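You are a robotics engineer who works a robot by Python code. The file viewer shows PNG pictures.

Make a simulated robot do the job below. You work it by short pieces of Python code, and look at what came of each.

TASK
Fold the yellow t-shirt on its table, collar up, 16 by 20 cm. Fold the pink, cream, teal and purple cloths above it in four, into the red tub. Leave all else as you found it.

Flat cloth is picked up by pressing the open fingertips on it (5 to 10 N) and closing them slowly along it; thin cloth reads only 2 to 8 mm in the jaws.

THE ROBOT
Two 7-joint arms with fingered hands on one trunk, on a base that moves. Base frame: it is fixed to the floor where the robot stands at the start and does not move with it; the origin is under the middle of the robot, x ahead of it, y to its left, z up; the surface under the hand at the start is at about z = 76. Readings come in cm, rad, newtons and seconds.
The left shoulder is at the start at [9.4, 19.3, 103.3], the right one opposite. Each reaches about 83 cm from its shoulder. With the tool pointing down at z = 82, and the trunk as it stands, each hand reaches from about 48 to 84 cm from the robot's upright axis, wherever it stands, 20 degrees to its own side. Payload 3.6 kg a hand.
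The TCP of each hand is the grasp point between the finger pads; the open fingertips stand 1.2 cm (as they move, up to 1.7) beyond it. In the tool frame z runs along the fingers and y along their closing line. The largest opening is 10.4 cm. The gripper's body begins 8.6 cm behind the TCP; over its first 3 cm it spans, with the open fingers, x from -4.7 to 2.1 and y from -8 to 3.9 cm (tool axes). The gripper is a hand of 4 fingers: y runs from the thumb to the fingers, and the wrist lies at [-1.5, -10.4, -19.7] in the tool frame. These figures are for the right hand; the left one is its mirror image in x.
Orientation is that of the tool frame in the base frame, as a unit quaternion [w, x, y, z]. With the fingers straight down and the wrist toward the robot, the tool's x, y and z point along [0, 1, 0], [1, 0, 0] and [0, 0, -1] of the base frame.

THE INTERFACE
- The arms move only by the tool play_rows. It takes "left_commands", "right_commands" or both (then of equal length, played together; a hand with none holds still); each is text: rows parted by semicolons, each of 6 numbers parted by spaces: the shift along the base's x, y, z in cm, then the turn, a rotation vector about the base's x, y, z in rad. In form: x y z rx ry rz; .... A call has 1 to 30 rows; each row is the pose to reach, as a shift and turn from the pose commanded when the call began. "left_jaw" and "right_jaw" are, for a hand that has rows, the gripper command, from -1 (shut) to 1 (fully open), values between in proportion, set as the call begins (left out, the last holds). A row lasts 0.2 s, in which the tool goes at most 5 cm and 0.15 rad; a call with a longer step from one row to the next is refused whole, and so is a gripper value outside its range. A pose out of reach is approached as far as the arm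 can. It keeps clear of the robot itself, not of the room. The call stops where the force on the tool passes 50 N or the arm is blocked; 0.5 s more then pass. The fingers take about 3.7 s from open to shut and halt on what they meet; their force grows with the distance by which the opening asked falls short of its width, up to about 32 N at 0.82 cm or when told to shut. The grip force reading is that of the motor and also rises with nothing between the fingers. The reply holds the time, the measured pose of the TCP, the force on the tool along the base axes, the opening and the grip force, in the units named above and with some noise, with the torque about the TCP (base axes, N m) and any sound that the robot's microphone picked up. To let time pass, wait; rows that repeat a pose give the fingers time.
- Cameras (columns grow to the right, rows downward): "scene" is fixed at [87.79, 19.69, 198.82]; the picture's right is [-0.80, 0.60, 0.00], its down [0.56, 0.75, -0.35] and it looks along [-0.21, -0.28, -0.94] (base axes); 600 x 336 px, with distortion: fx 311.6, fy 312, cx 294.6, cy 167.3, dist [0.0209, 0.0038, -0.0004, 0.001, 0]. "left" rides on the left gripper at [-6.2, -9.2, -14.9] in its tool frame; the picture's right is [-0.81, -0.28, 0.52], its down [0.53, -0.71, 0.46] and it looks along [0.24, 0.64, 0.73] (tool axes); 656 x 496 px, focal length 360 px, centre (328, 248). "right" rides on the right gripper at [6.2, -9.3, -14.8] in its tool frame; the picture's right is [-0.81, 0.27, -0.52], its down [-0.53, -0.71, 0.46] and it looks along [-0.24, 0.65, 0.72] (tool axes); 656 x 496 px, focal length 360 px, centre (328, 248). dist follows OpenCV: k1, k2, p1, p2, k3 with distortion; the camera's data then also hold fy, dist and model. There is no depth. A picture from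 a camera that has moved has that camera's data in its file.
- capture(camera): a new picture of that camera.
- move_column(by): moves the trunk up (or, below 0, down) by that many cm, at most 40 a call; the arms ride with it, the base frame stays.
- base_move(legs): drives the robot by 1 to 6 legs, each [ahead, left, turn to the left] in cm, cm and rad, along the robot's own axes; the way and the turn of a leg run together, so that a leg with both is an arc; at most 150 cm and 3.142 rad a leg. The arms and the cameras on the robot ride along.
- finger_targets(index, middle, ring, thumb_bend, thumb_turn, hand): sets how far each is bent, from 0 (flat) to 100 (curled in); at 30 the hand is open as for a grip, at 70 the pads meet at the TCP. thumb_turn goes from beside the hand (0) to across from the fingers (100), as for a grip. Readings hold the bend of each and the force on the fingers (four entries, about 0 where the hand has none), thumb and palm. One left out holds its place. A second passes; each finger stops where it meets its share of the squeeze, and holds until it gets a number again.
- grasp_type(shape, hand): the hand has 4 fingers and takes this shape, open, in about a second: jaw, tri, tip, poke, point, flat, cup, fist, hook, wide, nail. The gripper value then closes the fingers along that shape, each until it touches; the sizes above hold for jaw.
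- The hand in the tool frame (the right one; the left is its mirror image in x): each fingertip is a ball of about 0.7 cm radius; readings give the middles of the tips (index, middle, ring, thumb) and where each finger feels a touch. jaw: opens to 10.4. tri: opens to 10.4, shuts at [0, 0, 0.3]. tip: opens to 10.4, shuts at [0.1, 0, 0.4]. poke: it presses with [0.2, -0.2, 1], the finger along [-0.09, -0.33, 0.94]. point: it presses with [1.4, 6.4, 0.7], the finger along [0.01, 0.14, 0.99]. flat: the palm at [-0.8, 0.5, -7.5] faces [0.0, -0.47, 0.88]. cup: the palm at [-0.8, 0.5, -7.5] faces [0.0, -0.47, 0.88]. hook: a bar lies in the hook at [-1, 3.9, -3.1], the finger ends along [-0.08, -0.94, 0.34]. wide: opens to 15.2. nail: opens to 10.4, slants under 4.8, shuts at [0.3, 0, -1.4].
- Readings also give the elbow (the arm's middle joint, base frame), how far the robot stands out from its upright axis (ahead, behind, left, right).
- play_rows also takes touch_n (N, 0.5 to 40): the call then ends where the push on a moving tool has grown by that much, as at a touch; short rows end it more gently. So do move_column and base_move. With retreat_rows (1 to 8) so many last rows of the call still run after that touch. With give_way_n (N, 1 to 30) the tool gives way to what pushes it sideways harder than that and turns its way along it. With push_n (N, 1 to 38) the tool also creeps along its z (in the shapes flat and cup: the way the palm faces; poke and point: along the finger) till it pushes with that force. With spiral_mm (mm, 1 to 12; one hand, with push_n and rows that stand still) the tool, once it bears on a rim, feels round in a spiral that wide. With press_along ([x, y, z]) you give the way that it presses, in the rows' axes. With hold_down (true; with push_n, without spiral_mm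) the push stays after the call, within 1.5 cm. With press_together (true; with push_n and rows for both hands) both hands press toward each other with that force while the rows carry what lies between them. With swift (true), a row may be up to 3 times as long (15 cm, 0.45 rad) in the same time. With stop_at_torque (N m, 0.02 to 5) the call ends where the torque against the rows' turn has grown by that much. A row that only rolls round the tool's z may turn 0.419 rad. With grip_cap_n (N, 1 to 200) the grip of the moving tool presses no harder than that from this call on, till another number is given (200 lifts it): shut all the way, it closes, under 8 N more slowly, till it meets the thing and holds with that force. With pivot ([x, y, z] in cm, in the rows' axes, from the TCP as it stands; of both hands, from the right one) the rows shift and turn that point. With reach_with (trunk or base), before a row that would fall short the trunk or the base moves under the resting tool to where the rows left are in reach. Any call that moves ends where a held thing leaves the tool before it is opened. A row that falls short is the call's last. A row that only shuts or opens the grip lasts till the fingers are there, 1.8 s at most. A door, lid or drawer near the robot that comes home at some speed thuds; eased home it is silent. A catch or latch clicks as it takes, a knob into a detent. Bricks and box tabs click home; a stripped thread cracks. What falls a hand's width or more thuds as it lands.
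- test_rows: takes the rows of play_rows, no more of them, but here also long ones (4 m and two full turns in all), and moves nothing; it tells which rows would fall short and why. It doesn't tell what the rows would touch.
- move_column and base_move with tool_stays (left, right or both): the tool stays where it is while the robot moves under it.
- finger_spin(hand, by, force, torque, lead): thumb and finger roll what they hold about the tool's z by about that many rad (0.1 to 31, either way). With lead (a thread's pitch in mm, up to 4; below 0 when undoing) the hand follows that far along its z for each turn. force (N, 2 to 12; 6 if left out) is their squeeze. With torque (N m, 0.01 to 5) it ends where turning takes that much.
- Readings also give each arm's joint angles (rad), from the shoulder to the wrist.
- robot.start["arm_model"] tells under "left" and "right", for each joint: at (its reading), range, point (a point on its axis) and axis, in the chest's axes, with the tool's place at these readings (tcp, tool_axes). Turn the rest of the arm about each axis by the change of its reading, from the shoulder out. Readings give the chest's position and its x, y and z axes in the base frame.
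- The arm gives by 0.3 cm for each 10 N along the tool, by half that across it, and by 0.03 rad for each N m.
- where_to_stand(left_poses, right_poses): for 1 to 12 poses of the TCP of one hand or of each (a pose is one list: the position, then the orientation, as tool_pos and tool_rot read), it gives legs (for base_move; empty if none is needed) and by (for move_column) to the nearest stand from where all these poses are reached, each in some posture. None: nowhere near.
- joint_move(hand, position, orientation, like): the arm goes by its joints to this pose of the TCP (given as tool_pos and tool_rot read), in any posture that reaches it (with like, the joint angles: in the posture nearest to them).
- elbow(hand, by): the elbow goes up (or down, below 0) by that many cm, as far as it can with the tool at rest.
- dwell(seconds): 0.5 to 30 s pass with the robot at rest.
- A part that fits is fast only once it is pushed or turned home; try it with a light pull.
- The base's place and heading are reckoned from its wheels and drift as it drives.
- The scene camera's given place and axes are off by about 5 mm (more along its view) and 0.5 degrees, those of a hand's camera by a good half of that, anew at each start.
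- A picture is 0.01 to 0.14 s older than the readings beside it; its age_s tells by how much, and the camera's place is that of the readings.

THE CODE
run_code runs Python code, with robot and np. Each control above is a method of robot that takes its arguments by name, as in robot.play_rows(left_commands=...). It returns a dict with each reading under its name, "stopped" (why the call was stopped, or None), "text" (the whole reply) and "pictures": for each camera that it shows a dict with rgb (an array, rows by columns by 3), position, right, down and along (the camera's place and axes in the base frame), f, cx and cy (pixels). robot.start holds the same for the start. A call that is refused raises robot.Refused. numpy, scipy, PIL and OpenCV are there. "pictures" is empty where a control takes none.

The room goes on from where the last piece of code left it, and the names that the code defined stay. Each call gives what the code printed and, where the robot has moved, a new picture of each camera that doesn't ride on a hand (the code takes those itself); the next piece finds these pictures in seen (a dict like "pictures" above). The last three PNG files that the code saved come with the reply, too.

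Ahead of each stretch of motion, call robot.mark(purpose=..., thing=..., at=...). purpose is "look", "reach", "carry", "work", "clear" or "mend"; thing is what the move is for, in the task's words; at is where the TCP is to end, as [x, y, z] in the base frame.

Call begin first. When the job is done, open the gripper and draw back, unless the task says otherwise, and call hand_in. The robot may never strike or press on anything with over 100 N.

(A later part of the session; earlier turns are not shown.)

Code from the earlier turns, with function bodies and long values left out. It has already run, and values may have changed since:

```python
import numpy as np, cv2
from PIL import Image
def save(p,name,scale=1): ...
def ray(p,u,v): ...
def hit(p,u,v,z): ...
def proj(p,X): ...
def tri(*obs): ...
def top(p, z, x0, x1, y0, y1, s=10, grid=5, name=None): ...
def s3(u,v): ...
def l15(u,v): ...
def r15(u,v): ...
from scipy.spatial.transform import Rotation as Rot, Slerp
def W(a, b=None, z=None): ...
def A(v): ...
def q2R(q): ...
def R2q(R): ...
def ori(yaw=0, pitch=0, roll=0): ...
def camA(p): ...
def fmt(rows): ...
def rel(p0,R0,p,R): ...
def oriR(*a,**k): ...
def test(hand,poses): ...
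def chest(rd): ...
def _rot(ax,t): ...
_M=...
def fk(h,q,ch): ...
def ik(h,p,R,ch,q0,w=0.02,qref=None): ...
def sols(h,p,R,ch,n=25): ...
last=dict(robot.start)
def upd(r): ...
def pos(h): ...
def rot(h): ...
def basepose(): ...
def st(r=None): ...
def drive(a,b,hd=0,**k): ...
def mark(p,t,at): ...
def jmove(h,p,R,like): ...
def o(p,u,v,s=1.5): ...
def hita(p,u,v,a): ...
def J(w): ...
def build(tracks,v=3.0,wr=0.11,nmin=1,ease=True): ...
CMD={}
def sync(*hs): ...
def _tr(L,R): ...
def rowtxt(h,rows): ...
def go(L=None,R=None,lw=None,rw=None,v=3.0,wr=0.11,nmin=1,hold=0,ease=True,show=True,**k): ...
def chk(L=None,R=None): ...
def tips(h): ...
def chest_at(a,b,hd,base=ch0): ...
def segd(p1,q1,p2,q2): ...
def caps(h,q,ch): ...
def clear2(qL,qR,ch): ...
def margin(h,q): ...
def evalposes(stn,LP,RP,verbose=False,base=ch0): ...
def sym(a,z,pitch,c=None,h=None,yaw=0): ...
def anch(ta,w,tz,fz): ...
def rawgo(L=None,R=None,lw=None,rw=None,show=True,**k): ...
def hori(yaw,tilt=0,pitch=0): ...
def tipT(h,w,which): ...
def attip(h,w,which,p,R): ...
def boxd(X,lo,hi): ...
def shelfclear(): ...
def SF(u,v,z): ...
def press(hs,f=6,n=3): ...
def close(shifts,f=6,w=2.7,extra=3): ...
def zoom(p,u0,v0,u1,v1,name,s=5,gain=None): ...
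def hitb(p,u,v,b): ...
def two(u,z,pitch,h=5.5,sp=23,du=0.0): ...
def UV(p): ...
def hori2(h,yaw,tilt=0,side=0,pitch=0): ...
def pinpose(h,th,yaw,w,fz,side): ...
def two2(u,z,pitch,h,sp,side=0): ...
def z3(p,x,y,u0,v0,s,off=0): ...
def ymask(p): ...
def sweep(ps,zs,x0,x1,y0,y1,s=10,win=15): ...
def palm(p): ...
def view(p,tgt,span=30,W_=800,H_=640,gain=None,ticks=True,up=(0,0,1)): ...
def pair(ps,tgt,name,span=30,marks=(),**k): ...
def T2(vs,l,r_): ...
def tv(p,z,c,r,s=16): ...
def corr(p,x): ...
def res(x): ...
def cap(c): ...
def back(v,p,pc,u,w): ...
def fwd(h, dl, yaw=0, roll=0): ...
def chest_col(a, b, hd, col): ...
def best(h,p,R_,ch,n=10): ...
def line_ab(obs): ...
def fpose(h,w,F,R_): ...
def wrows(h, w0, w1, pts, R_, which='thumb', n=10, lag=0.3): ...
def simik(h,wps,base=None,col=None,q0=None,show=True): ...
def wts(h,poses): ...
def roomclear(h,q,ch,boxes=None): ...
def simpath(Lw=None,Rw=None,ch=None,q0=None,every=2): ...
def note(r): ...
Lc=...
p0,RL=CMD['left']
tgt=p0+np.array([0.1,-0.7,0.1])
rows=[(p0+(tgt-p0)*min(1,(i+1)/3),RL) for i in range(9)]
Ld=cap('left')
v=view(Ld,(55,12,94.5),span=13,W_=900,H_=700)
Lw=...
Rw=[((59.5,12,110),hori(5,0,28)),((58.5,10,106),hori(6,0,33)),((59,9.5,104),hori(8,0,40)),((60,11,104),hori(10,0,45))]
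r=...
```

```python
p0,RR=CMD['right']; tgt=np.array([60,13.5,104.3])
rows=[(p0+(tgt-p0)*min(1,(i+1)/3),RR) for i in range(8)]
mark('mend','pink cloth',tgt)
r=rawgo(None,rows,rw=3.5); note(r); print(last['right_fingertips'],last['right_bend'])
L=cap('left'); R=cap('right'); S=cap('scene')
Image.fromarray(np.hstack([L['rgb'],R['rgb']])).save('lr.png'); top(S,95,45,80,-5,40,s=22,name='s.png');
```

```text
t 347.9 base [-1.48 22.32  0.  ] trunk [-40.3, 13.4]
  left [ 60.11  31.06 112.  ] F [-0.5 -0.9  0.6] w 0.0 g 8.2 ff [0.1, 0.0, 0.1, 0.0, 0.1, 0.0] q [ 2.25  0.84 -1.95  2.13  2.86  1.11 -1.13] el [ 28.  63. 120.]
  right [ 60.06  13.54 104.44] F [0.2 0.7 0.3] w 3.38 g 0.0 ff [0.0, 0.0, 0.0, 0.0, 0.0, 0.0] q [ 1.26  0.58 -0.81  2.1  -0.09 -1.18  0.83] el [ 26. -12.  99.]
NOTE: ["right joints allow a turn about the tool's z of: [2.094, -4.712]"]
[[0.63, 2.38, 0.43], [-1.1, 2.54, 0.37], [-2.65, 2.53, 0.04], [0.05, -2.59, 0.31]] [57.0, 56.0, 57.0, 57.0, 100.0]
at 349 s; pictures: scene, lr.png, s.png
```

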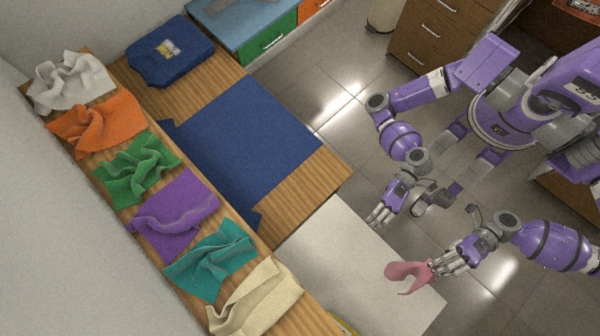

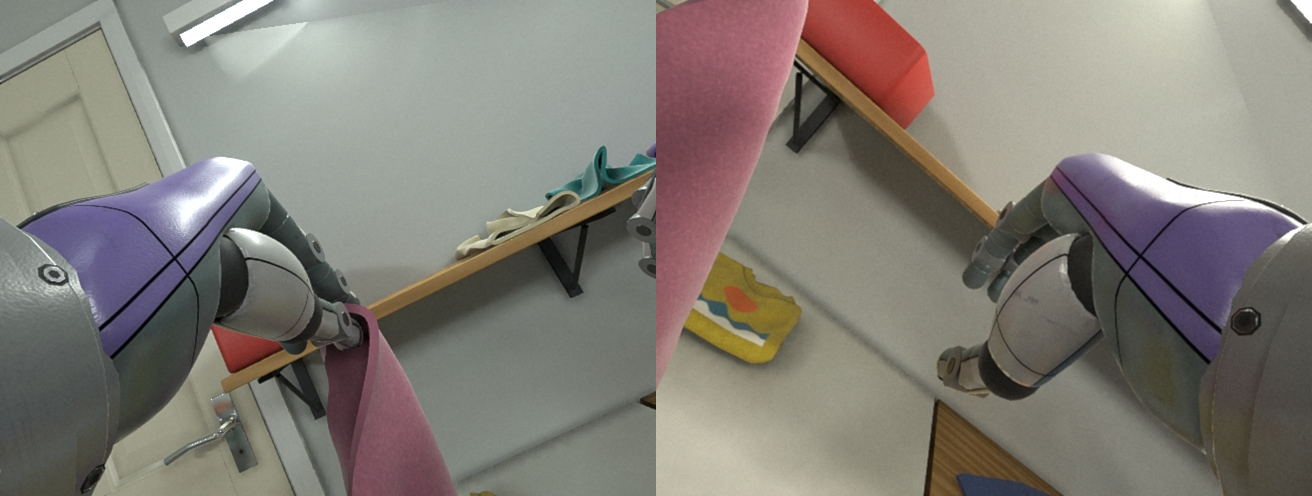

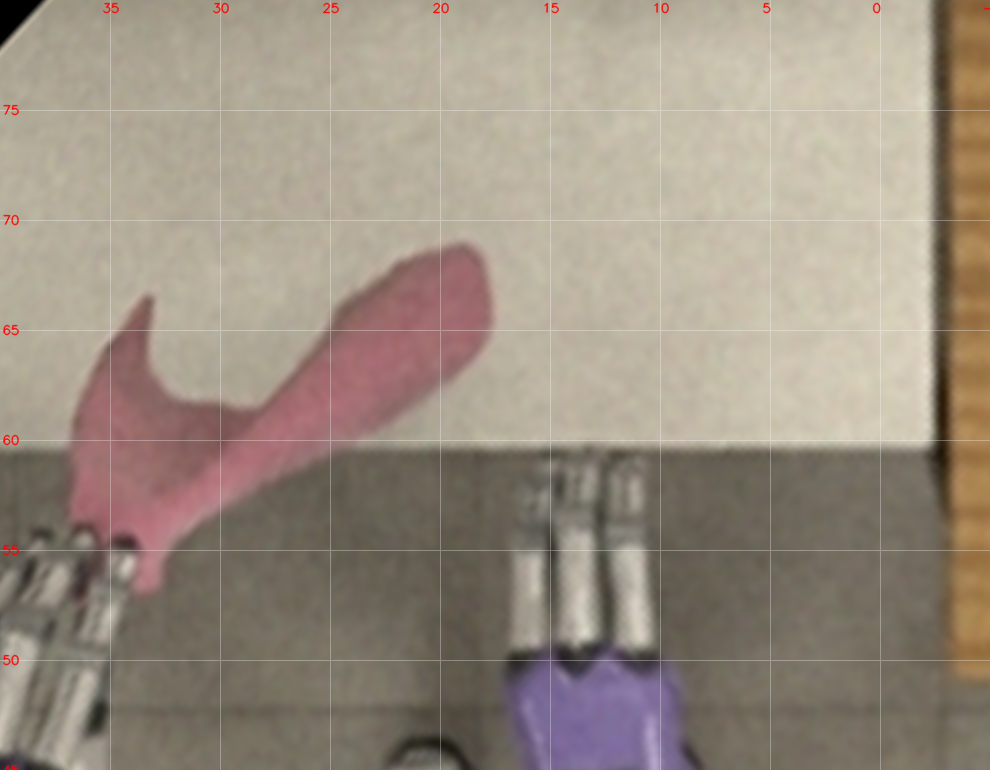

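```python
Rw=[((54,6,96),fwd('right',30,30,20)),((51,6,91),fwd('right',18,42,40))]
qq=simpath(None,Rw,every=4); r=chk(None,Rw)
pL=np.array([62,24,115.]); RL=fwd('left',45,-15,0)
qL,e,ea=ik('left',W(pL),RL,chest(last),[1.5,0.5,-0.9,2.0,0,-1.3,1.2]); print(qL.round(2),e,ea)
q0=np.array(last['left_joint angles'])
for s in np.linspace(0,1,7):
    p,_,_,_=fk('left',q0+(qL-q0)*s,chest(last)); print(round(s,2),A(p).round(0))
```

```text
right [ 59.  13. 104.] [ 1.2   0.63 -0.78  2.12 -0.09 -1.11  0.88] 0.0 0.0 (22.4, 'wood', 1)
right [55.  6. 97.] [ 0.57  0.76 -0.35  2.11 -0.33 -0.38  1.29] 0.0 0.0 (17.8, 'wood', 1)
right [51.  6. 92.] [ 0.31  0.46 -0.11  1.94 -0.31  0.1   1.38] 0.0 0.0 (10.7, 'wood', 1)
right [51.  6. 91.] [ 0.3   0.44 -0.1   1.92 -0.3   0.14  1.39] 0.0 0.0 (10.0, 'wood', 2)
every row is in reach
[ 1.67  0.5  -0.95  1.95  0.23 -1.19  0.94] 0.000591953129523441 0.0002869265373397687
0.0 [ 60.  31. 112.]
0.17 [ 54.  19. 118.]
0.33 [ 46.  12. 118.]
0.5 [ 43.   9. 115.]
0.67 [ 47.  10. 112.]
0.83 [ 55.  15. 112.]
1.0 [ 62.  24. 115.]
at 352 s; pictures: scene
```

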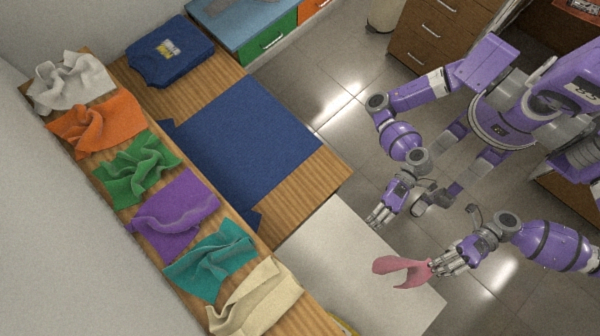

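```python
Rw=[((55,10,97),fwd('right',30,30,15)),((52,12,91),fwd('right',22,48,35))]
r=chk(None,Rw)
if 'every row' in r['text']:
    r=go(None,Rw,v=3); note(r)
    Ra=cap('right'); S=cap('scene'); save(Ra,'r.png',1.3); top(S,90,45,80,5,45,s=22,name='s.png');
```

```text
every row is in reach
t 358.2 base [-1.48 22.32  0.  ] trunk [-40.3, 13.4]
  left [ 60.1   31.06 112.01] F [-0.6 -0.7  0.7] w 0.0 g 8.1 ff [0.0, 0.0, 0.0, 0.0, 0.0, 0.1] q [ 2.25  0.84 -1.94  2.13  2.86  1.11 -1.13] el [ 28.  63. 120.]
  right [52.05 12.04 91.17] F [-0.2  1.   1.1] w 3.38 g 0.0 ff [0.0, 0.0, 0.0, 0.1, 0.1, 0.0] q [ 0.45  0.51 -0.3   1.9  -0.39  0.08  1.44] el [  7. -11.  89.]
NOTE: ["right joints allow a turn about the tool's z of: [2.967, -4.538]"]
at 359 s; pictures: scene, r.png, s.png
```

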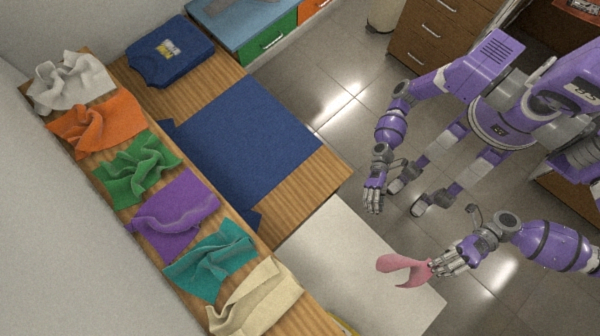

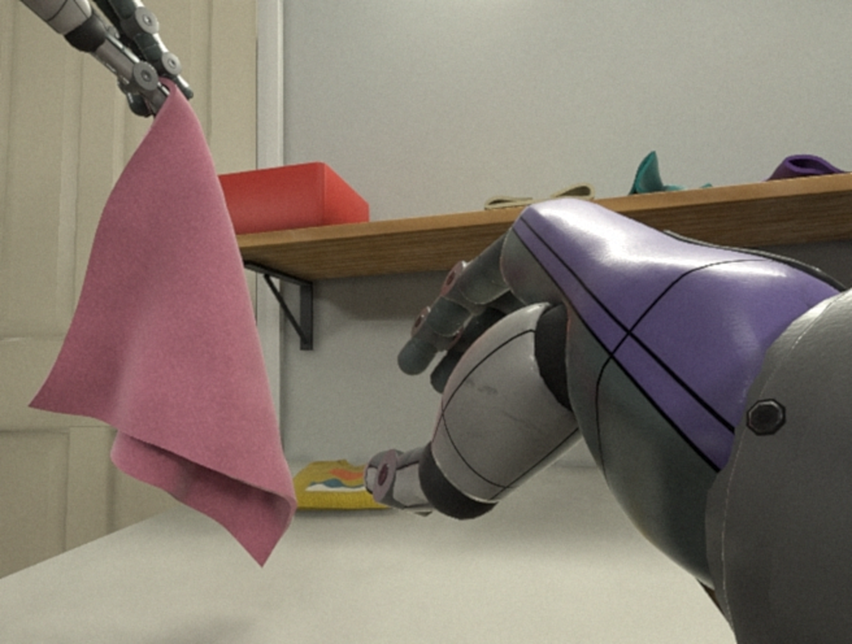

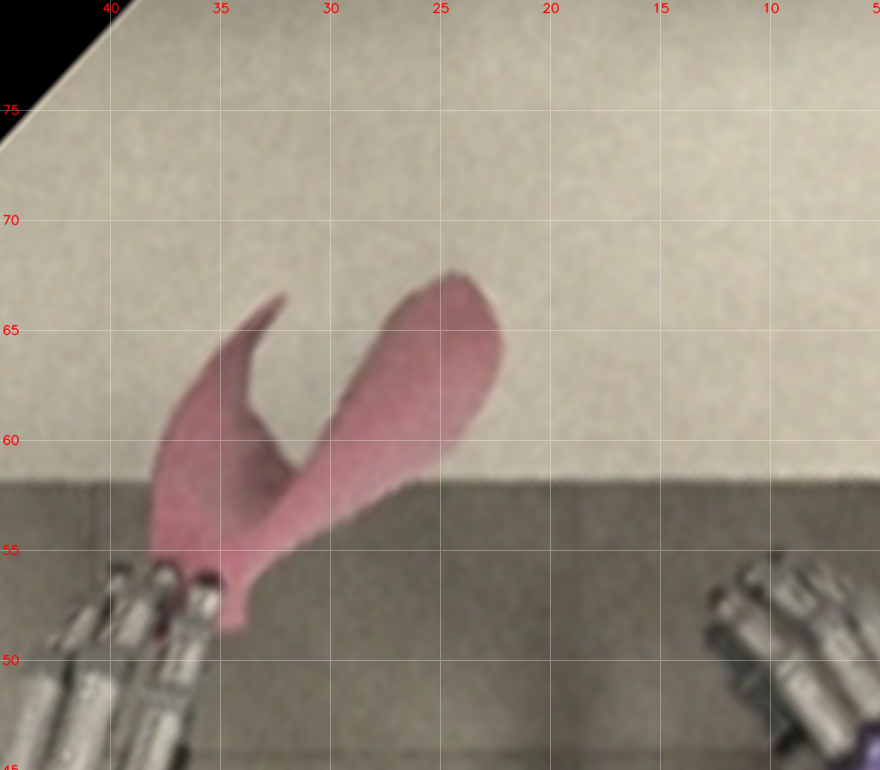

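```python
def raydir(p,u,v):
    d=np.array(p['along'])+(u-p['cx'])/p['f']*np.array(p['right'])+(v-p['cy'])/p['f']*np.array(p['down']); return d/np.linalg.norm(d)
o_=np.array(Ra['position']); d=raydir(Ra,29/1.3,406/1.3); print(o_)
for t in range(24,48,3):
    X_=o_+t*d; print(t,X_.round(1),round(np.linalg.norm(X_-pos('left')),1))
d=raydir(Ra,262/1.3,566/1.3)
for t in range(30,50,3):
    X_=o_+t*d; print('bottom',t,X_.round(1),round(np.linalg.norm(X_-pos('left')),1))
```

```text
[33.87758165  7.38300794 93.15200916]
24 [48.4 26.5 91.8] 23.8
27 [50.2 28.9 91.7] 22.7
30 [52.  31.2 91.5] 22.0
33 [53.8 33.6 91.4] 21.7
36 [55.6 36.  91.2] 21.9
39 [57.4 38.4 91. ] 22.4
42 [59.2 40.8 90.9] 23.3
45 [61.  43.2 90.7] 24.5
bottom 30 [57.6 22.2 82.3] 31.1
bottom 33 [60.  23.7 81.2] 31.6
bottom 36 [62.4 25.2 80.2] 32.5
bottom 39 [64.7 26.6 79.1] 33.6
bottom 42 [67.1 28.1 78. ] 34.9
bottom 45 [69.5 29.6 76.9] 36.4
bottom 48 [71.9 31.1 75.8] 38.0
at 359 s; pictures: none, as the robot has not moved
```

```python
from scipy.optimize import least_squares
ch=chest(last); q0=np.array(last['left_joint angles']); R0=rot('left').as_matrix()
lo,hi=_M['left']['rg'].T
def f(q,pt,Rt,qref):
    p,Rm,_,_=fk('left',q,ch)
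    return np.r_[(p-W(pt))/2,10*q[5],0.3*Rot.from_matrix(Rm@Rt.T).as_rotvec(),0.15*(q[:4]-qref[:4]),0.02*(q[4]-qref[4])]
s=least_squares(f,np.clip(q0,lo+1e-3,hi-1e-3),bounds=(lo,hi),args=(np.array([60,28,113.]),R0,np.array([1.9,0.9,-1.3,2,2.8])))
qs=s.x; ps,Rs,pts,_=fk('left',qs,ch); Rs=Rot.from_matrix(Rs); print(qs.round(2),A(ps).round(1),'z',A(Rs.apply([0,0,1])).round(2),'y',A(Rs.apply([0,1,0])).round(2),(Rs*rot('left').inv()).magnitude())
qs2=qs.copy(); qs2[4]-=2.6; qs2[6]+=2.6
for s_ in (0,0.5,1):
    p,Rm,_,_=fk('left',qs+(qs2-qs)*s_,ch); print(A(p).round(1),(Rot.from_matrix(Rm)*Rs.inv()).magnitude().round(2))
for R_ in (hori(0,0,20),hori(25,0,15),hori(40,0,10)):
    q,e,ea=ik('left',W(np.array([62,24,114.])),R_,ch,[1.67,0.5,-0.95,1.95,0.23,-1.19,0.94]); print(q.round(2),round(e,1),round(ea,2))
```

```text
[ 1.75  0.93 -1.25  1.81  2.81  0.   -1.35] [ 60.  28. 113.] z [ 0.55 -0.66 -0.51] y [ 0.37 -0.36  0.86] 0.6248324727638448
Traceback (most recent call last):
  File "code126", line 11, in <module>
    p,Rm,_,_=fk('left',qs+(qs2-qs)*s_,ch); print(A(p).round(1),(Rot.from_matrix(Rm)*Rs.inv()).magnitude().round(2))
                                                               ^^^^^^^^^^^^^^^^^^^^^^^^^^^^^^^^^^^^^^^^^^^^^^^^
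AttributeError: 'float' object has no attribute 'round'
at 359 s; pictures: none, as the robot has not moved
```

```python
for sg in (1,-1):
    qs2=qs.copy(); qs2[4]-=2.6; qs2[6]+=2.6*sg
    for s_ in (0.5,1):
        p,Rm,_,_=fk('left',qs+(qs2-qs)*s_,ch); print(sg,A(p).round(1),round((Rot.from_matrix(Rm)*Rs.inv()).magnitude(),2))
for R_ in (hori(0,0,20),hori(25,0,15),hori(40,0,10)):
    q,e,ea=ik('left',W(np.array([62,24,114.])),R_,ch,[1.67,0.5,-0.95,1.95,0.23,-1.19,0.94]); print(q.round(2),round(e,1),round(ea,2))
# direct joint path from the straight-wrist pose to a mildly bent one on the other branch
for Rt in (fwd('left',45,-40,0),fwd('left',55,-25,0),hori(0,0,20)):
    qT,e,ea=ik('left',W(np.array([61,26,114.])),Rt,ch,[1.75,0.9,-1.25,1.85,0.5,-0.6,0.9]); print(qT.round(2))
    print([A(fk('left',qs+(qT-qs)*s_,ch)[0]).round(0).tolist() for s_ in np.linspace(0,1,6)])
```

```text
1 [ 60.  28. 113.] 0.0
1 [ 60.  28. 113.] 0.0
-1 [ 63.2  31.7 118.5] 2.6
-1 [ 58.1  26.8 116.3] 1.08
[ 1.88  0.27 -0.93  1.65  0.48 -1.67  0.92] 0.0 0.0
[ 1.91  0.09 -0.89  1.45  0.31 -1.94  1.19] 0.0 0.0
[ 2.07  0.04 -1.05  1.23  0.5  -2.01  1.45] 0.0 0.0
[ 1.95  0.84 -1.32  1.85  0.8  -0.44  0.75]
[[60.0, 28.0, 113.0], [58.0, 26.0, 114.0], [57.0, 24.0, 113.0], [57.0, 24.0, 112.0], [59.0, 25.0, 112.0], [61.0, 26.0, 114.0]]
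[ 1.98  0.72 -1.23  1.9   0.69 -0.95  0.92]
[[60.0, 28.0, 113.0], [56.0, 24.0, 114.0], [53.0, 22.0, 112.0], [54.0, 22.0, 110.0], [57.0, 24.0, 110.0], [61.0, 26.0, 114.0]]
[ 2.12  0.45 -1.26  1.73  0.74 -1.52  1.15]
[[60.0, 28.0, 113.0], [54.0, 21.0, 113.0], [51.0, 19.0, 110.0], [52.0, 20.0, 107.0], [56.0, 23.0, 108.0], [61.0, 26.0, 114.0]]
at 359 s; pictures: none, as the robot has not moved
```

```python
r=go([((60,28,113),Rs)],None,v=2.5); note(r)
r=jmove('left',np.array([61,26,114.]),fwd('left',45,-40,0),[1.95,0.84,-1.32,1.85,0.8,-0.44,0.75]); sync('left'); st(r); note(r)
Lw=[((63,26,113.5),hori(10,0,20))]
r=chk(Lw,None)
if 'every row' in r['text'] and last['left_joint angles'][4]<1.5:
    r=go(Lw,None,v=2.5,wr=0.09); note(r); print(last['left_fingertips'])
```

```text
t 363.1 base [-1.48 22.32  0.  ] trunk [-40.3, 13.4]
  left [ 60.07  27.98 113.1 ] F [-1.2 -0.3  0.3] w 0.0 g 8.0 ff [0.1, 0.1, 0.0, 0.1, 0.0, 0.0] q [ 1.77  0.94 -1.27  1.81  1.95  0.   -0.48] el [ 25.  65. 112.]
  right [52.06 12.02 91.17] F [0.  1.  1.3] w 3.38 g 0.1 ff [0.0, 0.1, 0.0, 0.0, 0.0, 0.0] q [ 0.45  0.51 -0.3   1.9  -0.39  0.08  1.44] el [  7. -11.  89.]
NOTE: ["left joints allow a turn about the tool's z of: [0.0, 0.0]"]
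t 365.3 base [-1.48 22.32  0.  ] trunk [-40.3, 13.4]
  left [ 61.    25.98 113.97] F [-0.7 -0.4  0.6] w 0.0 g 7.6 ff [0.0, 0.0, 0.0, 0.0, 0.1, 0.0] q [ 2.02  0.85 -1.4   1.86  0.75 -0.41  0.83] el [ 28.  63. 117.]
  right [52.06 12.01 91.08] F [0.3 1.  1.4] w 3.38 g 0.0 ff [0.0, 0.0, 0.0, 0.0, 0.1, 0.0] q [ 0.44  0.51 -0.3   1.9  -0.39  0.08  1.44] el [  7. -11.  89.]
every row is in reach
t 368.8 base [-1.48 22.32  0.  ] trunk [-40.3, 13.4]
  left [ 62.92  25.96 113.54] F [-0.1  0.2 -0.4] w 0.0 g 8.5 ff [0.1, 0.0, 0.0, 0.1, 0.0, 0.0] q [ 2.17  0.39 -1.35  1.62  0.72 -1.55  1.32] el [ 35.  51. 121.]
  right [52.05 12.02 91.13] F [0.2 0.9 1.1] w 3.38 g 0.0 ff [0.0, 0.0, 0.0, 0.0, 0.0, 0.0] q [ 0.45  0.51 -0.3   1.9  -0.39  0.08  1.44] el [  7. -11.  89.]
NOTE: ["left joints allow a turn about the tool's z of: [2.094, -1.571]"]
[[-0.63, 0.55, 0.52], [1.19, 0.25, 0.48], [2.7, -0.01, 0.08], [0.01, -0.95, 0.46]]
at 369 s; pictures: scene
```

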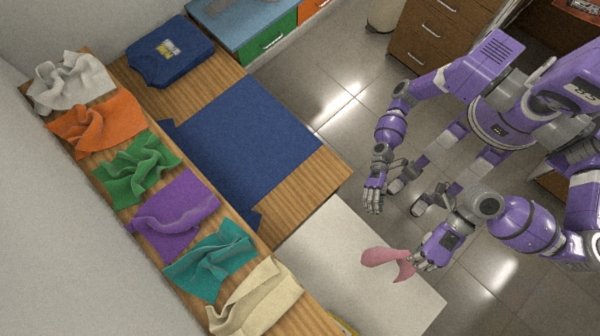

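```python
Ra=cap('right'); S=cap('scene'); save(Ra,'r.png',1.3); top(S,90,45,80,5,45,s=22,name='s.png');
```

```text
at 370 s; pictures: r.png, s.png
```

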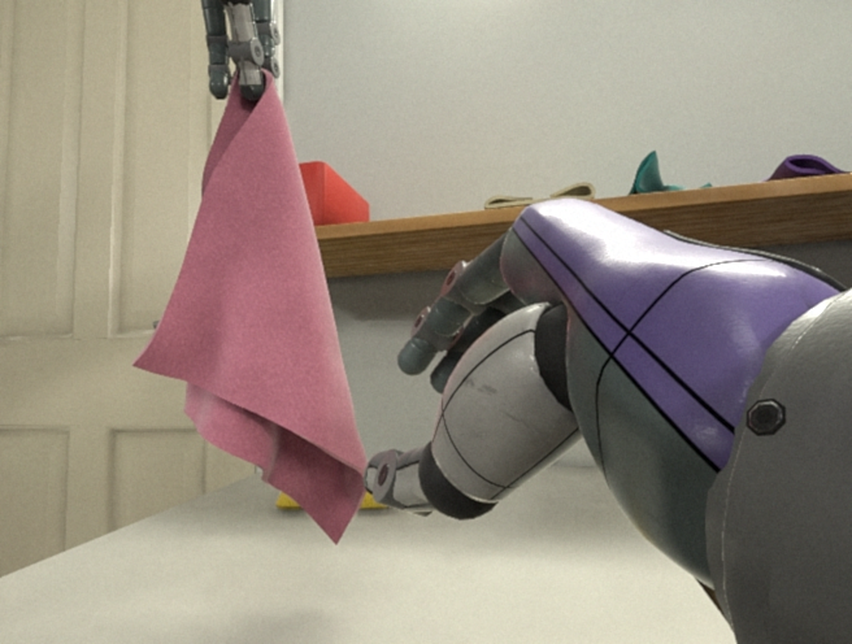

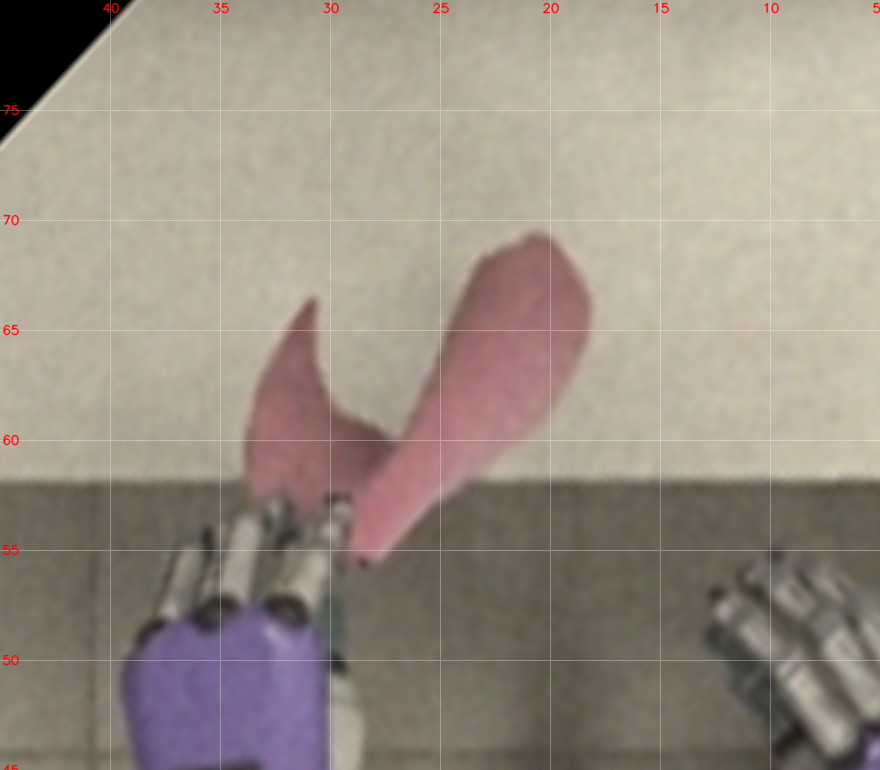

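```python
pLa=pos('left').copy()
Lw=[((63.5,22,113.5),hori(12,0,20)),((64,18,113.5),hori(14,0,20))]
Rw=[((49,15,92),fwd('right',12,25,50)),((48,18,93),fwd('right',3,2,68))]
qq=simpath(Lw,Rw,every=5); r=chk(Lw,Rw)
if 'every row' in r['text']:
    r=go(Lw,Rw,v=1.5,wr=0.09,rw=4); note(r)
```

```text
left [ 63.  26. 114.] [ 2.17  0.38 -1.35  1.61  0.72 -1.55  1.32] 0.0 0.0 (23.3, 'shelf', 3)
left [ 64.  22. 114.] [ 2.18  0.25 -1.36  1.49  0.7  -1.58  1.37] 0.0 0.0 (22.9, 'shelf', 3)
left [ 64.  18. 114.] [ 2.19  0.12 -1.37  1.36  0.68 -1.59  1.4 ] 0.0 0.0 (22.5, 'shelf', 3)
right [52. 12. 91.] [ 0.41  0.45 -0.27  1.92 -0.4   0.06  1.42] 0.0 0.0 (10.5, 'wood', 1)
right [49. 15. 92.] [ 0.13 -0.4  -0.08  1.99 -0.33  0.16  0.83] 0.0 0.0 (13.8, 'white', 3)
right [48. 18. 93.] [ 0.23 -0.4  -0.42  1.75  0.93  0.88 -0.3 ] 0.0 0.0 (14.7, 'white', 3)
every row is in reach
t 377.6 base [-1.48 22.32  0.  ] trunk [-40.3, 13.4]
  left [ 64.03  17.93 113.59] F [ 0.2 -0.1 -0.2] w 0.0 g 8.5 ff [0.0, 0.0, 0.0, 0.1, 0.1, 0.1] q [ 2.19  0.12 -1.37  1.36  0.68 -1.59  1.39] el [ 36.  43. 122.]
  right [48.05 18.07 93.1 ] F [0.8 1.3 1.2] w 3.86 g 0.2 ff [0.2, 0.1, 0.0, 0.0, 0.1, 0.1] q [ 0.58  0.05 -0.89  1.76  1.52  1.44 -0.53] el [10.  4. 86.]
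NOTE: ["left joints allow a turn about the tool's z of: [1.92, -0.873]", "right joints allow a turn about the tool's z of: [1.222, -2.618]"]
at 378 s; pictures: scene
```

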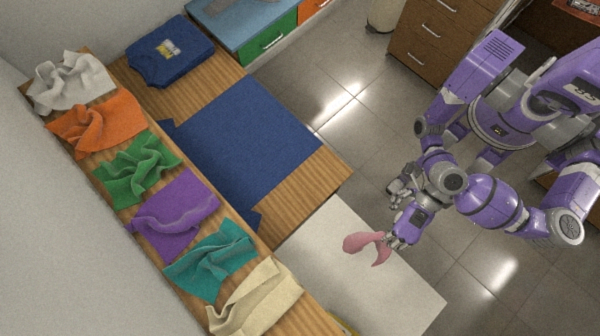

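```python
Rb=cap('right'); S=cap('scene'); 
Ra2=dict(Ra); Ra2['position']=np.array(Ra['position'])+pos('left')-pLa
V=pair([Ra2,Rb],(56.5,19,93),'p.png',span=24,W_=800,H_=700); top(S,93,45,80,0,40,s=22,name='s.png'); print(Ra2['position'],Rb['position'])
```

```text
[34.98541816 -0.63708101 93.18241373] [32.52846772 28.26094215 96.24085861]
at 379 s; pictures: p.png, s.png
```

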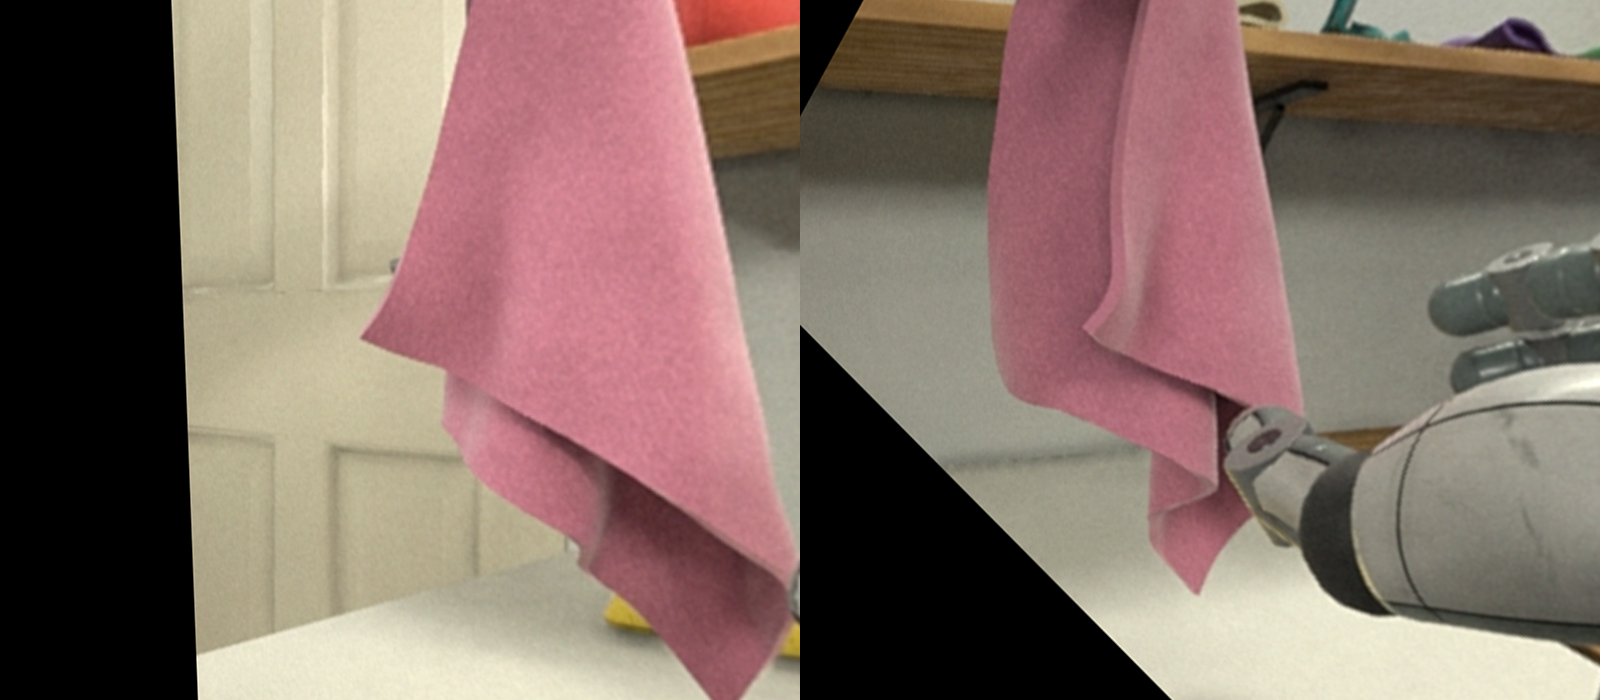

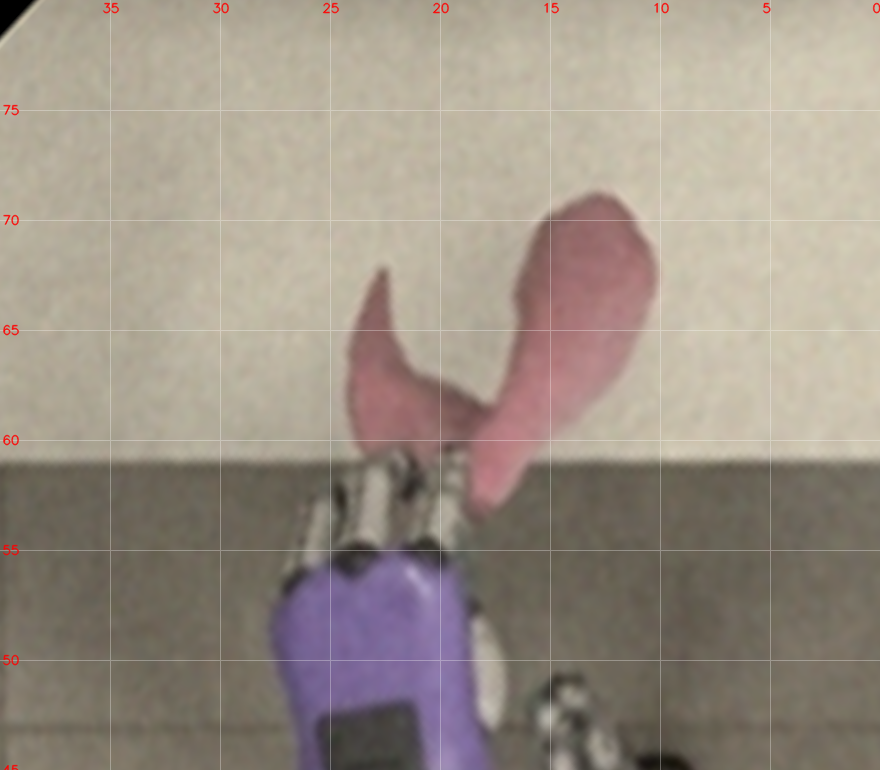

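```python
C=T2(V,(361,338),(1085,328)); print(C)
print(T2(V,(445,370),(1135,357)),T2(V,(385,298),(1110,290)))
C=C[0]
tgt=C+np.array([1.3,-1.6,0.7]); print(tgt)
for yaw in (0,-8,-15):
    RR=fwd('right',0,yaw,72); Rw=[(tgt-[4,0.3,0],RR),(tgt,RR)]
    qq=simpath(None,Rw,every=20); r=chk(None,Rw)
```

```text
(array([58. , 22.1, 93.5]), [0.13, 0.13])
(array([59.9, 20. , 92.4]), [0.05, 0.05]) (array([58.3, 21.3, 94.7]), [0.03, 0.03])
[59.3 20.5 94.2]
right [49. 19. 93.] [ 0.62  0.02 -0.88  1.71  1.52  1.45 -0.51] 0.0 0.0 (14.5, 'white', 3)
right [59. 20. 94.] [ 0.89 -0.14 -0.78  1.29  1.58  1.4  -0.33] 0.0 0.0 (12.3, 'white', 2)
every row is in reach
right [49. 19. 93.] [ 0.62  0.   -0.88  1.69  1.5   1.47 -0.51] 0.0 0.0 (14.5, 'white', 3)
right [59. 20. 94.] [ 0.95 -0.24 -0.75  1.12  1.53  1.53 -0.29] 0.0 0.0 (12.1, 'white', 2)
every row is in reach
right [49. 18. 93.] [ 0.61  0.   -0.88  1.7   1.5   1.48 -0.51] 0.0 0.0 (14.7, 'white', 3)
right [59. 20. 94.] [ 1.02 -0.33 -0.7   0.94  1.5   1.65 -0.24] 0.0 0.0 (11.6, 'white', 1)
every row is in reach
at 380 s; pictures: scene
```

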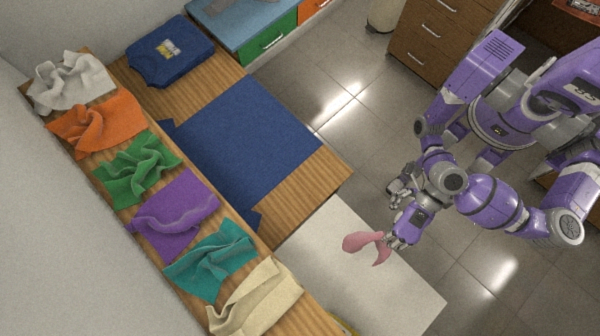

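```python
RR=fwd('right',0,-12,75); tgt=np.array([59.4,20.9,94.1])
Rw=[((54.5,21,94),fwd('right',0,-8,73)),(tgt,RR)]
r=go(None,Rw,v=2,show=False); note(r)
Rc=cap('right')
r=rawgo(None,[(tgt+np.array([0.2,0,0])*min(1,(i+1)/4),RR) for i in range(9)],rw=0,grip_cap_n=8); print(last['right_fingertips'],last['right_bend'])
Rd=cap('right'); V=pair([Rc,Rd],tgt,'p.png',span=13,W_=800,H_=700)
```

```text
NOTE: ["right joints allow a turn about the tool's z of: [2.443, -3.142]"]
t 385.5 base [-1.48 22.32  0.  ] trunk [-40.3, 13.4]
  left [ 64.02  17.96 113.58] F [ 0.3 -0.  -0.7] w 0.0 g 7.8 ff [0.1, 0.0, 0.1, 0.0, 0.1, 0.0] q [ 2.19  0.12 -1.37  1.36  0.68 -1.59  1.39] el [ 36.  43. 122.]
  right [59.66 20.93 94.24] F [1.  1.4 1.3] w 0.0 g 8.0 ff [0.0, 0.0, 0.0, 0.1, 0.0, 0.0] q [ 1.23 -0.16 -1.2   0.99  2.07  1.89 -0.15] el [26. 11. 95.]
[[0.57, 0.54, 0.52], [-1.11, 0.45, 0.43], [-2.72, -0.02, 0.04], [-0.03, -1.01, 0.37]] [68.0, 71.0, 72.0, 70.0, 100.0]
at 386 s; pictures: scene, p.png
```

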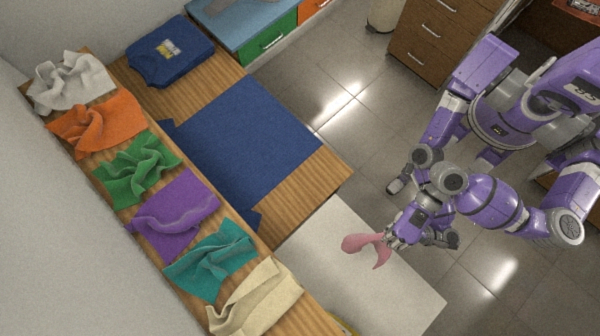

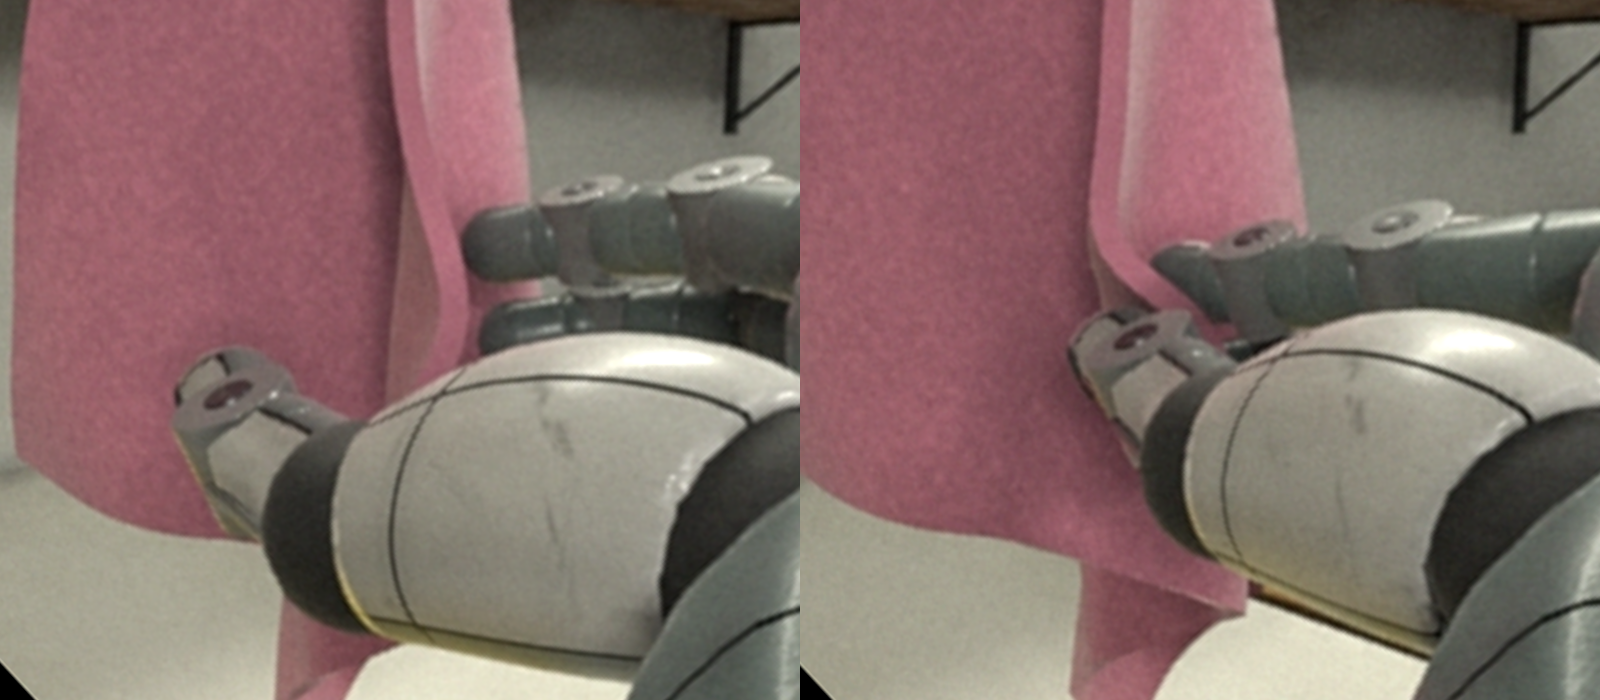

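```python
def straight(h,pt,Rt,qref):
    ch=chest(last); lo,hi=_M[h]['rg'].T; q0=np.array(last[h+'_joint angles'])
    def f(q):
        p,Rm,_,_=fk(h,q,ch)
        return np.r_[(p-W(np.array(pt,float)))/2,10*q[5],0.3*Rot.from_matrix(Rm@Rt.as_matrix().T).as_rotvec(),0.15*(q[:4]-np.array(qref[:4])),0.02*(q[4]-qref[4])]
    q=least_squares(f,np.clip(q0,lo+1e-3,hi-1e-3),bounds=(lo,hi)).x
    p,Rm,_,_=fk(h,q,ch); return q,A(p),Rot.from_matrix(Rm)
qs,ps,Rs=straight('right',(55,12,98),fwd('right',25,40,25),[0.8,0.5,-0.6,1.9,1.5])
print(qs.round(2),ps.round(1),A(Rs.apply([0,0,1])).round(2),A(Rs.apply([0,1,0])).round(2))
Lw=[((61,21,111),hori(5,0,28)),((58,24,108),fwd('left',52,-8,0))]
Rw=[((56.5,16,95.5),fwd('right',10,18,52)),(ps,Rs)]
qq=simpath(Lw,Rw,every=3); r=chk(Lw,Rw)
rows=build(_tr(Lw,Rw),2,0.1); print([round(np.linalg.norm(a[0]-b[0]),1) for a,b in zip(rows['left'],rows['right'])])
```

```text
[ 0.64  0.64 -0.38  1.94  1.5   0.   -0.44] [55. 12. 98.] [ 0.66  0.65 -0.37] [ 0.52 -0.04  0.85]
left [ 64.  18. 113.] [ 2.18  0.14 -1.38  1.39  0.67 -1.59  1.4 ] 0.0 0.0 (22.6, 'shelf', 3)
left [ 62.  20. 112.] [ 2.15  0.25 -1.41  1.6   0.61 -1.57  1.44] 0.0 0.0 (24.0, 'shelf', 3)
left [ 61.  21. 111.] [ 2.12  0.35 -1.45  1.78  0.52 -1.54  1.46] 0.0 0.0 (25.4, 'shelf', 3)
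left [ 59.  23. 109.] [ 2.08  0.47 -1.49  1.94  0.41 -1.46  1.47] 0.0 0.0 (26.8, 'shelf', 3)
left [ 58.  24. 108.] [ 2.04  0.58 -1.53  2.06  0.29 -1.37  1.48] 0.0 0.0 (28.0, 'shelf', 3)
left [ 58.  24. 108.] [ 2.03  0.59 -1.53  2.08  0.27 -1.36  1.48] 0.0 0.0 (28.2, 'shelf', 3)
right [59. 21. 94.] [ 1.22 -0.1  -1.22  1.08  2.06  1.88 -0.2 ] 0.0 0.0 (12.2, 'white', 2)
right [58. 18. 95.] [ 1.19  0.24 -1.35  1.55  2.08  1.73 -0.43] 0.0 0.0 (13.7, 'white', 2)
right [56. 16. 96.] [ 1.24  0.57 -1.44  1.86  2.14  1.48 -0.53] 0.0 0.0 (15.6, 'white', 2)
right [56. 14. 97.] [ 1.34  0.84 -1.54  1.96  2.05  1.14 -0.48] 0.0 0.0 (15.1, 'wood', 1)
right [55. 12. 98.] [ 1.48  1.02 -1.59  1.95  1.85  0.78 -0.32] 0.0 0.0 (14.0, 'wood', 1)
right [55. 12. 98.] [ 1.5   1.04 -1.6   1.94  1.81  0.73 -0.28] 0.0 0.0 (14.2, 'wood', 1)
every row is in reach
[np.float64(19.9), np.float64(19.4), np.float64(18.9), np.float64(18.5), np.float64(18.1), np.float64(17.7), np.float64(17.3), np.float64(17.0), np.float64(16.8), np.float64(16.5), np.float64(16.3), np.float64(16.2), np.float64(16.1), np.float64(16.0), np.float64(15.9), np.float64(15.9), np.float64(15.9), np.float64(15.9)]
at 386 s; pictures: scene
```

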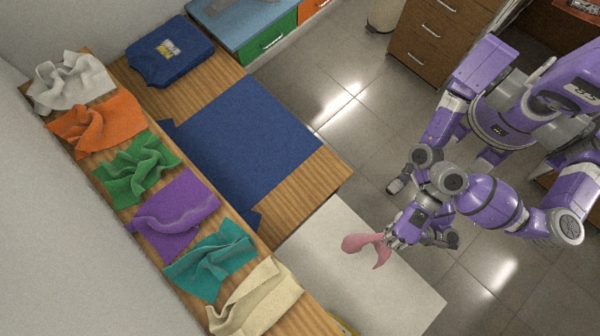

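```python
qs,ps,Rs=straight('right',(55,12,98),fwd('right',35,50,15),[1.4,1.0,-1.45,1.95,1.5])
print(qs.round(2),ps.round(1),A(Rs.apply([0,0,1])).round(2),A(Rs.apply([0,1,0])).round(2))
Lw=[((61,21,111),hori(5,0,28)),((58.5,24.5,107.5),fwd('left',52,-12,0))]
Rw=[((56.5,16,95.5),fwd('right',15,20,48)),(ps,Rs)]
r=chk(Lw,Rw)
if 'every row' in r['text']:
    mark('carry','pink cloth',(50,20,102))
    r=go(Lw,Rw,v=2,wr=0.1); note(r)
    q0=np.array(last['right_joint angles']); ch=chest(last)
    for pt,Rt in (((55,11.5,100),fwd('right',42,35,5)),((55,11.5,100),fwd('right',45,45,10))):
        qT,e,ea=ik('right',W(np.array(pt,float)),Rt,ch,list(q0[:4])+[-0.2,-0.4,1.5]); print(qT.round(2))
        print([(A(fk('right',q0+(qT-q0)*s_,ch)[0]).round(0).tolist(),round(float(np.linalg.norm(A(fk('right',q0+(qT-q0)*s_,ch)[0])-pos('left'))),1)) for s_ in np.linspace(0,1,6)])
```

```text
[ 1.43  1.09 -1.23  1.91  1.5   0.   -0.05] [55. 12. 98.] [ 0.42  0.61 -0.68] [0.6  0.37 0.71]
every row is in reach
t 390.6 base [-1.48 22.32  0.  ] trunk [-40.3, 13.4]
  left [ 58.48  24.5  107.53] F [-0.3 -0.6  0.6] w 0.0 g 7.8 ff [0.0, 0.0, 0.0, 0.1, 0.0, 0.0] q [ 2.03  0.65 -1.54  2.07  0.26 -1.23  1.45] el [ 32.  58. 116.]
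  right [55.08 11.93 98.15] F [-0.   0.6  0.8] w 0.0 g 7.7 ff [0.1, 0.0, 0.1, 0.0, 0.1, 0.1] q [ 1.52  1.1  -1.32  1.92  1.86  0.04 -0.38] el [ 20. -23. 109.]
NOTE: ["left joints allow a turn about the tool's z of: [1.222, -1.745]", "right joints allow a turn about the tool's z of: [0.0, 0.0]"]
[ 1.44  1.11 -1.24  2.11 -0.27 -0.41  1.59]
[([55.0, 12.0, 98.0], 16.0), ([53.0, 13.0, 97.0], 16.4), ([52.0, 13.0, 96.0], 17.5), ([53.0, 13.0, 95.0], 18.0), ([54.0, 12.0, 97.0], 17.3), ([55.0, 12.0, 100.0], 15.4)]
[ 1.59  1.14 -1.36  2.03 -0.09 -0.22  1.54]
[([55.0, 12.0, 98.0], 16.0), ([54.0, 13.0, 98.0], 15.9), ([53.0, 13.0, 98.0], 16.3), ([53.0, 12.0, 98.0], 16.5), ([54.0, 12.0, 98.0], 16.3), ([55.0, 12.0, 100.0], 15.4)]
at 391 s; pictures: scene
```

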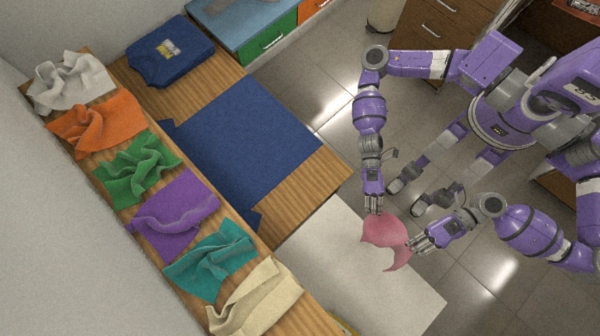

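```python
r=jmove('right',np.array([55,11.5,100.]),fwd('right',45,42,8),[1.55,1.13,-1.33,2.05,-0.15,-0.27,1.55]); sync('right'); note(r)
RL=fwd('left',45,-14,8); RR=fwd('right',45,14,8)
Lw=[((54,29.5,103),RL)]; Rw=[((54,9.9,103),RR)]
r=chk(Lw,Rw)
if 'every row' in r['text'] and last['right_joint angles'][4]<1:
    r=go(Lw,Rw,v=2,wr=0.1,touch_n=None) if False else go(Lw,Rw,v=2,wr=0.1)
    r=drive(-8.5,22.3,0); note(r); sync(); st(r)
    L=cap('left'); R=cap('right'); S=cap('scene')
    Image.fromarray(np.hstack([L['rgb'],R['rgb']])).save('lr.png'); top(S,80,35,70,-5,45,s=18,name='s.png');
```

```text
Traceback (most recent call last):
  File "code136", line 1, in <module>
    r=jmove('right',np.array([55,11.5,100.]),fwd('right',45,42,8),[1.55,1.13,-1.33,2.05,-0.15,-0.27,1.55]); sync('right'); note(r)
  File "code7", line 24, in jmove
    return upd(robot.joint_move(hand=h,position=[float(x) for x in W(p)],orientation=R2q(R),like=[float(x) for x in like]))
               ~~~~~~~~~~~~~~~~^^^^^^^^^^^^^^^^^^^^^^^^^^^^^^^^^^^^^^^^^^^^^^^^^^^^^^^^^^^^^^^^^^^^^^^^^^^^^^^^^^^^^^^^^^^
Refused: it found no way there; nothing moved
at 392 s; pictures: scene
```

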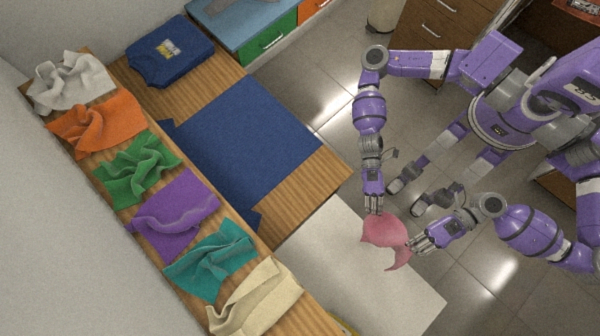

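```python
RL=fwd('left',45,-14,8); RR=fwd('right',45,14,8)
ch=chest(last); q0=np.array(last['right_joint angles'])
qT,e,ea=ik('right',W(np.array([54,9.9,103.])),RR,ch,list(q0[:4])+[-0.1,-1.0,1.5]); print(qT.round(2),e,ea)
N=18; Rr=[]; Lr=[]; pl0,RL0=CMD['left']; pr0=CMD['right'][0]
for i in range(N):
    s=(i+1)/N; q=q0+(qT-q0)*s
    q[5]=np.interp(s,[0,0.12,0.6,1],[q0[5],-0.18,-0.45,qT[5]])
    s5=np.interp(s,[0,0.1,0.75,1],[0,0.03,0.9,1]); q[4]=q0[4]+(qT[4]-q0[4])*s5; q[6]=q0[6]+(qT[6]-q0[6])*s5
    p,Rm,_,_=fk('right',q,ch); Rq=Rot.from_matrix(Rm)
    Rr.append((pr0+(np.array([54,9.9,103])-pr0)*s,Rq if i<N-1 else RR))
    Lr.append((pl0+(np.array([54,29.4,103])-pl0)*s,Slerp([0,1],Rot.concatenate([RL0,RL]))(s)))
print([round((Rr[i][1]*Rr[i-1][1].inv()).magnitude(),2) for i in range(1,N)],(Rr[0][1]*CMD['right'][1].inv()).magnitude())
q=q0.copy()
for p,R_ in Rr:
    q,e,ea=ik('right',W(p),R_,ch,q); print(q.round(2),end=' ')
r=chk(Lr,Rr)
```

```text
[ 1.55  1.02 -1.29  2.33 -0.11 -1.13  1.53] 0.0007446557767164804 0.0001370479997238337
[0.11, 0.04, 0.03, 0.03, 0.03, 0.03, 0.03, 0.04, 0.05, 0.06, 0.09, 0.11, 0.09, 0.07, 0.08, 0.08, 0.08] 0.10428686813231976
[ 1.44  1.07 -1.16  1.87  2.   -0.18 -0.52] [ 1.5   1.05 -1.15  1.81  2.03 -0.35 -0.53] [ 1.54  1.05 -1.17  1.8   2.01 -0.4  -0.49] [ 1.58  1.05 -1.2   1.8   1.97 -0.42 -0.45] [ 1.62  1.06 -1.23  1.81  1.92 -0.43 -0.38] [ 1.66  1.07 -1.26  1.83  1.85 -0.43 -0.3 ] [ 1.69  1.08 -1.29  1.86  1.75 -0.42 -0.2 ] [ 1.71  1.09 -1.31  1.89  1.64 -0.41 -0.08] [ 1.71  1.11 -1.31  1.93  1.49 -0.39  0.07] [ 1.68  1.12 -1.28  1.97  1.31 -0.38  0.23] [ 1.6   1.12 -1.2   2.02  1.09 -0.39  0.43] [ 1.48  1.11 -1.07  2.09  0.79 -0.5   0.68] [ 1.35  1.08 -0.94  2.16  0.53 -0.6   0.88] [ 1.26  1.05 -0.87  2.21  0.35 -0.7   1.01] [ 1.23  1.01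 -0.84  2.25  0.25 -0.8   1.07] [ 1.2   0.97 -0.82  2.29  0.15 -0.91  1.12] [ 1.17  0.93 -0.81  2.31  0.04 -1.01  1.17] [ 1.14  0.88 -0.81  2.33 -0.06 -1.1   1.21] every row is in reach
at 392 s; pictures: scene
```

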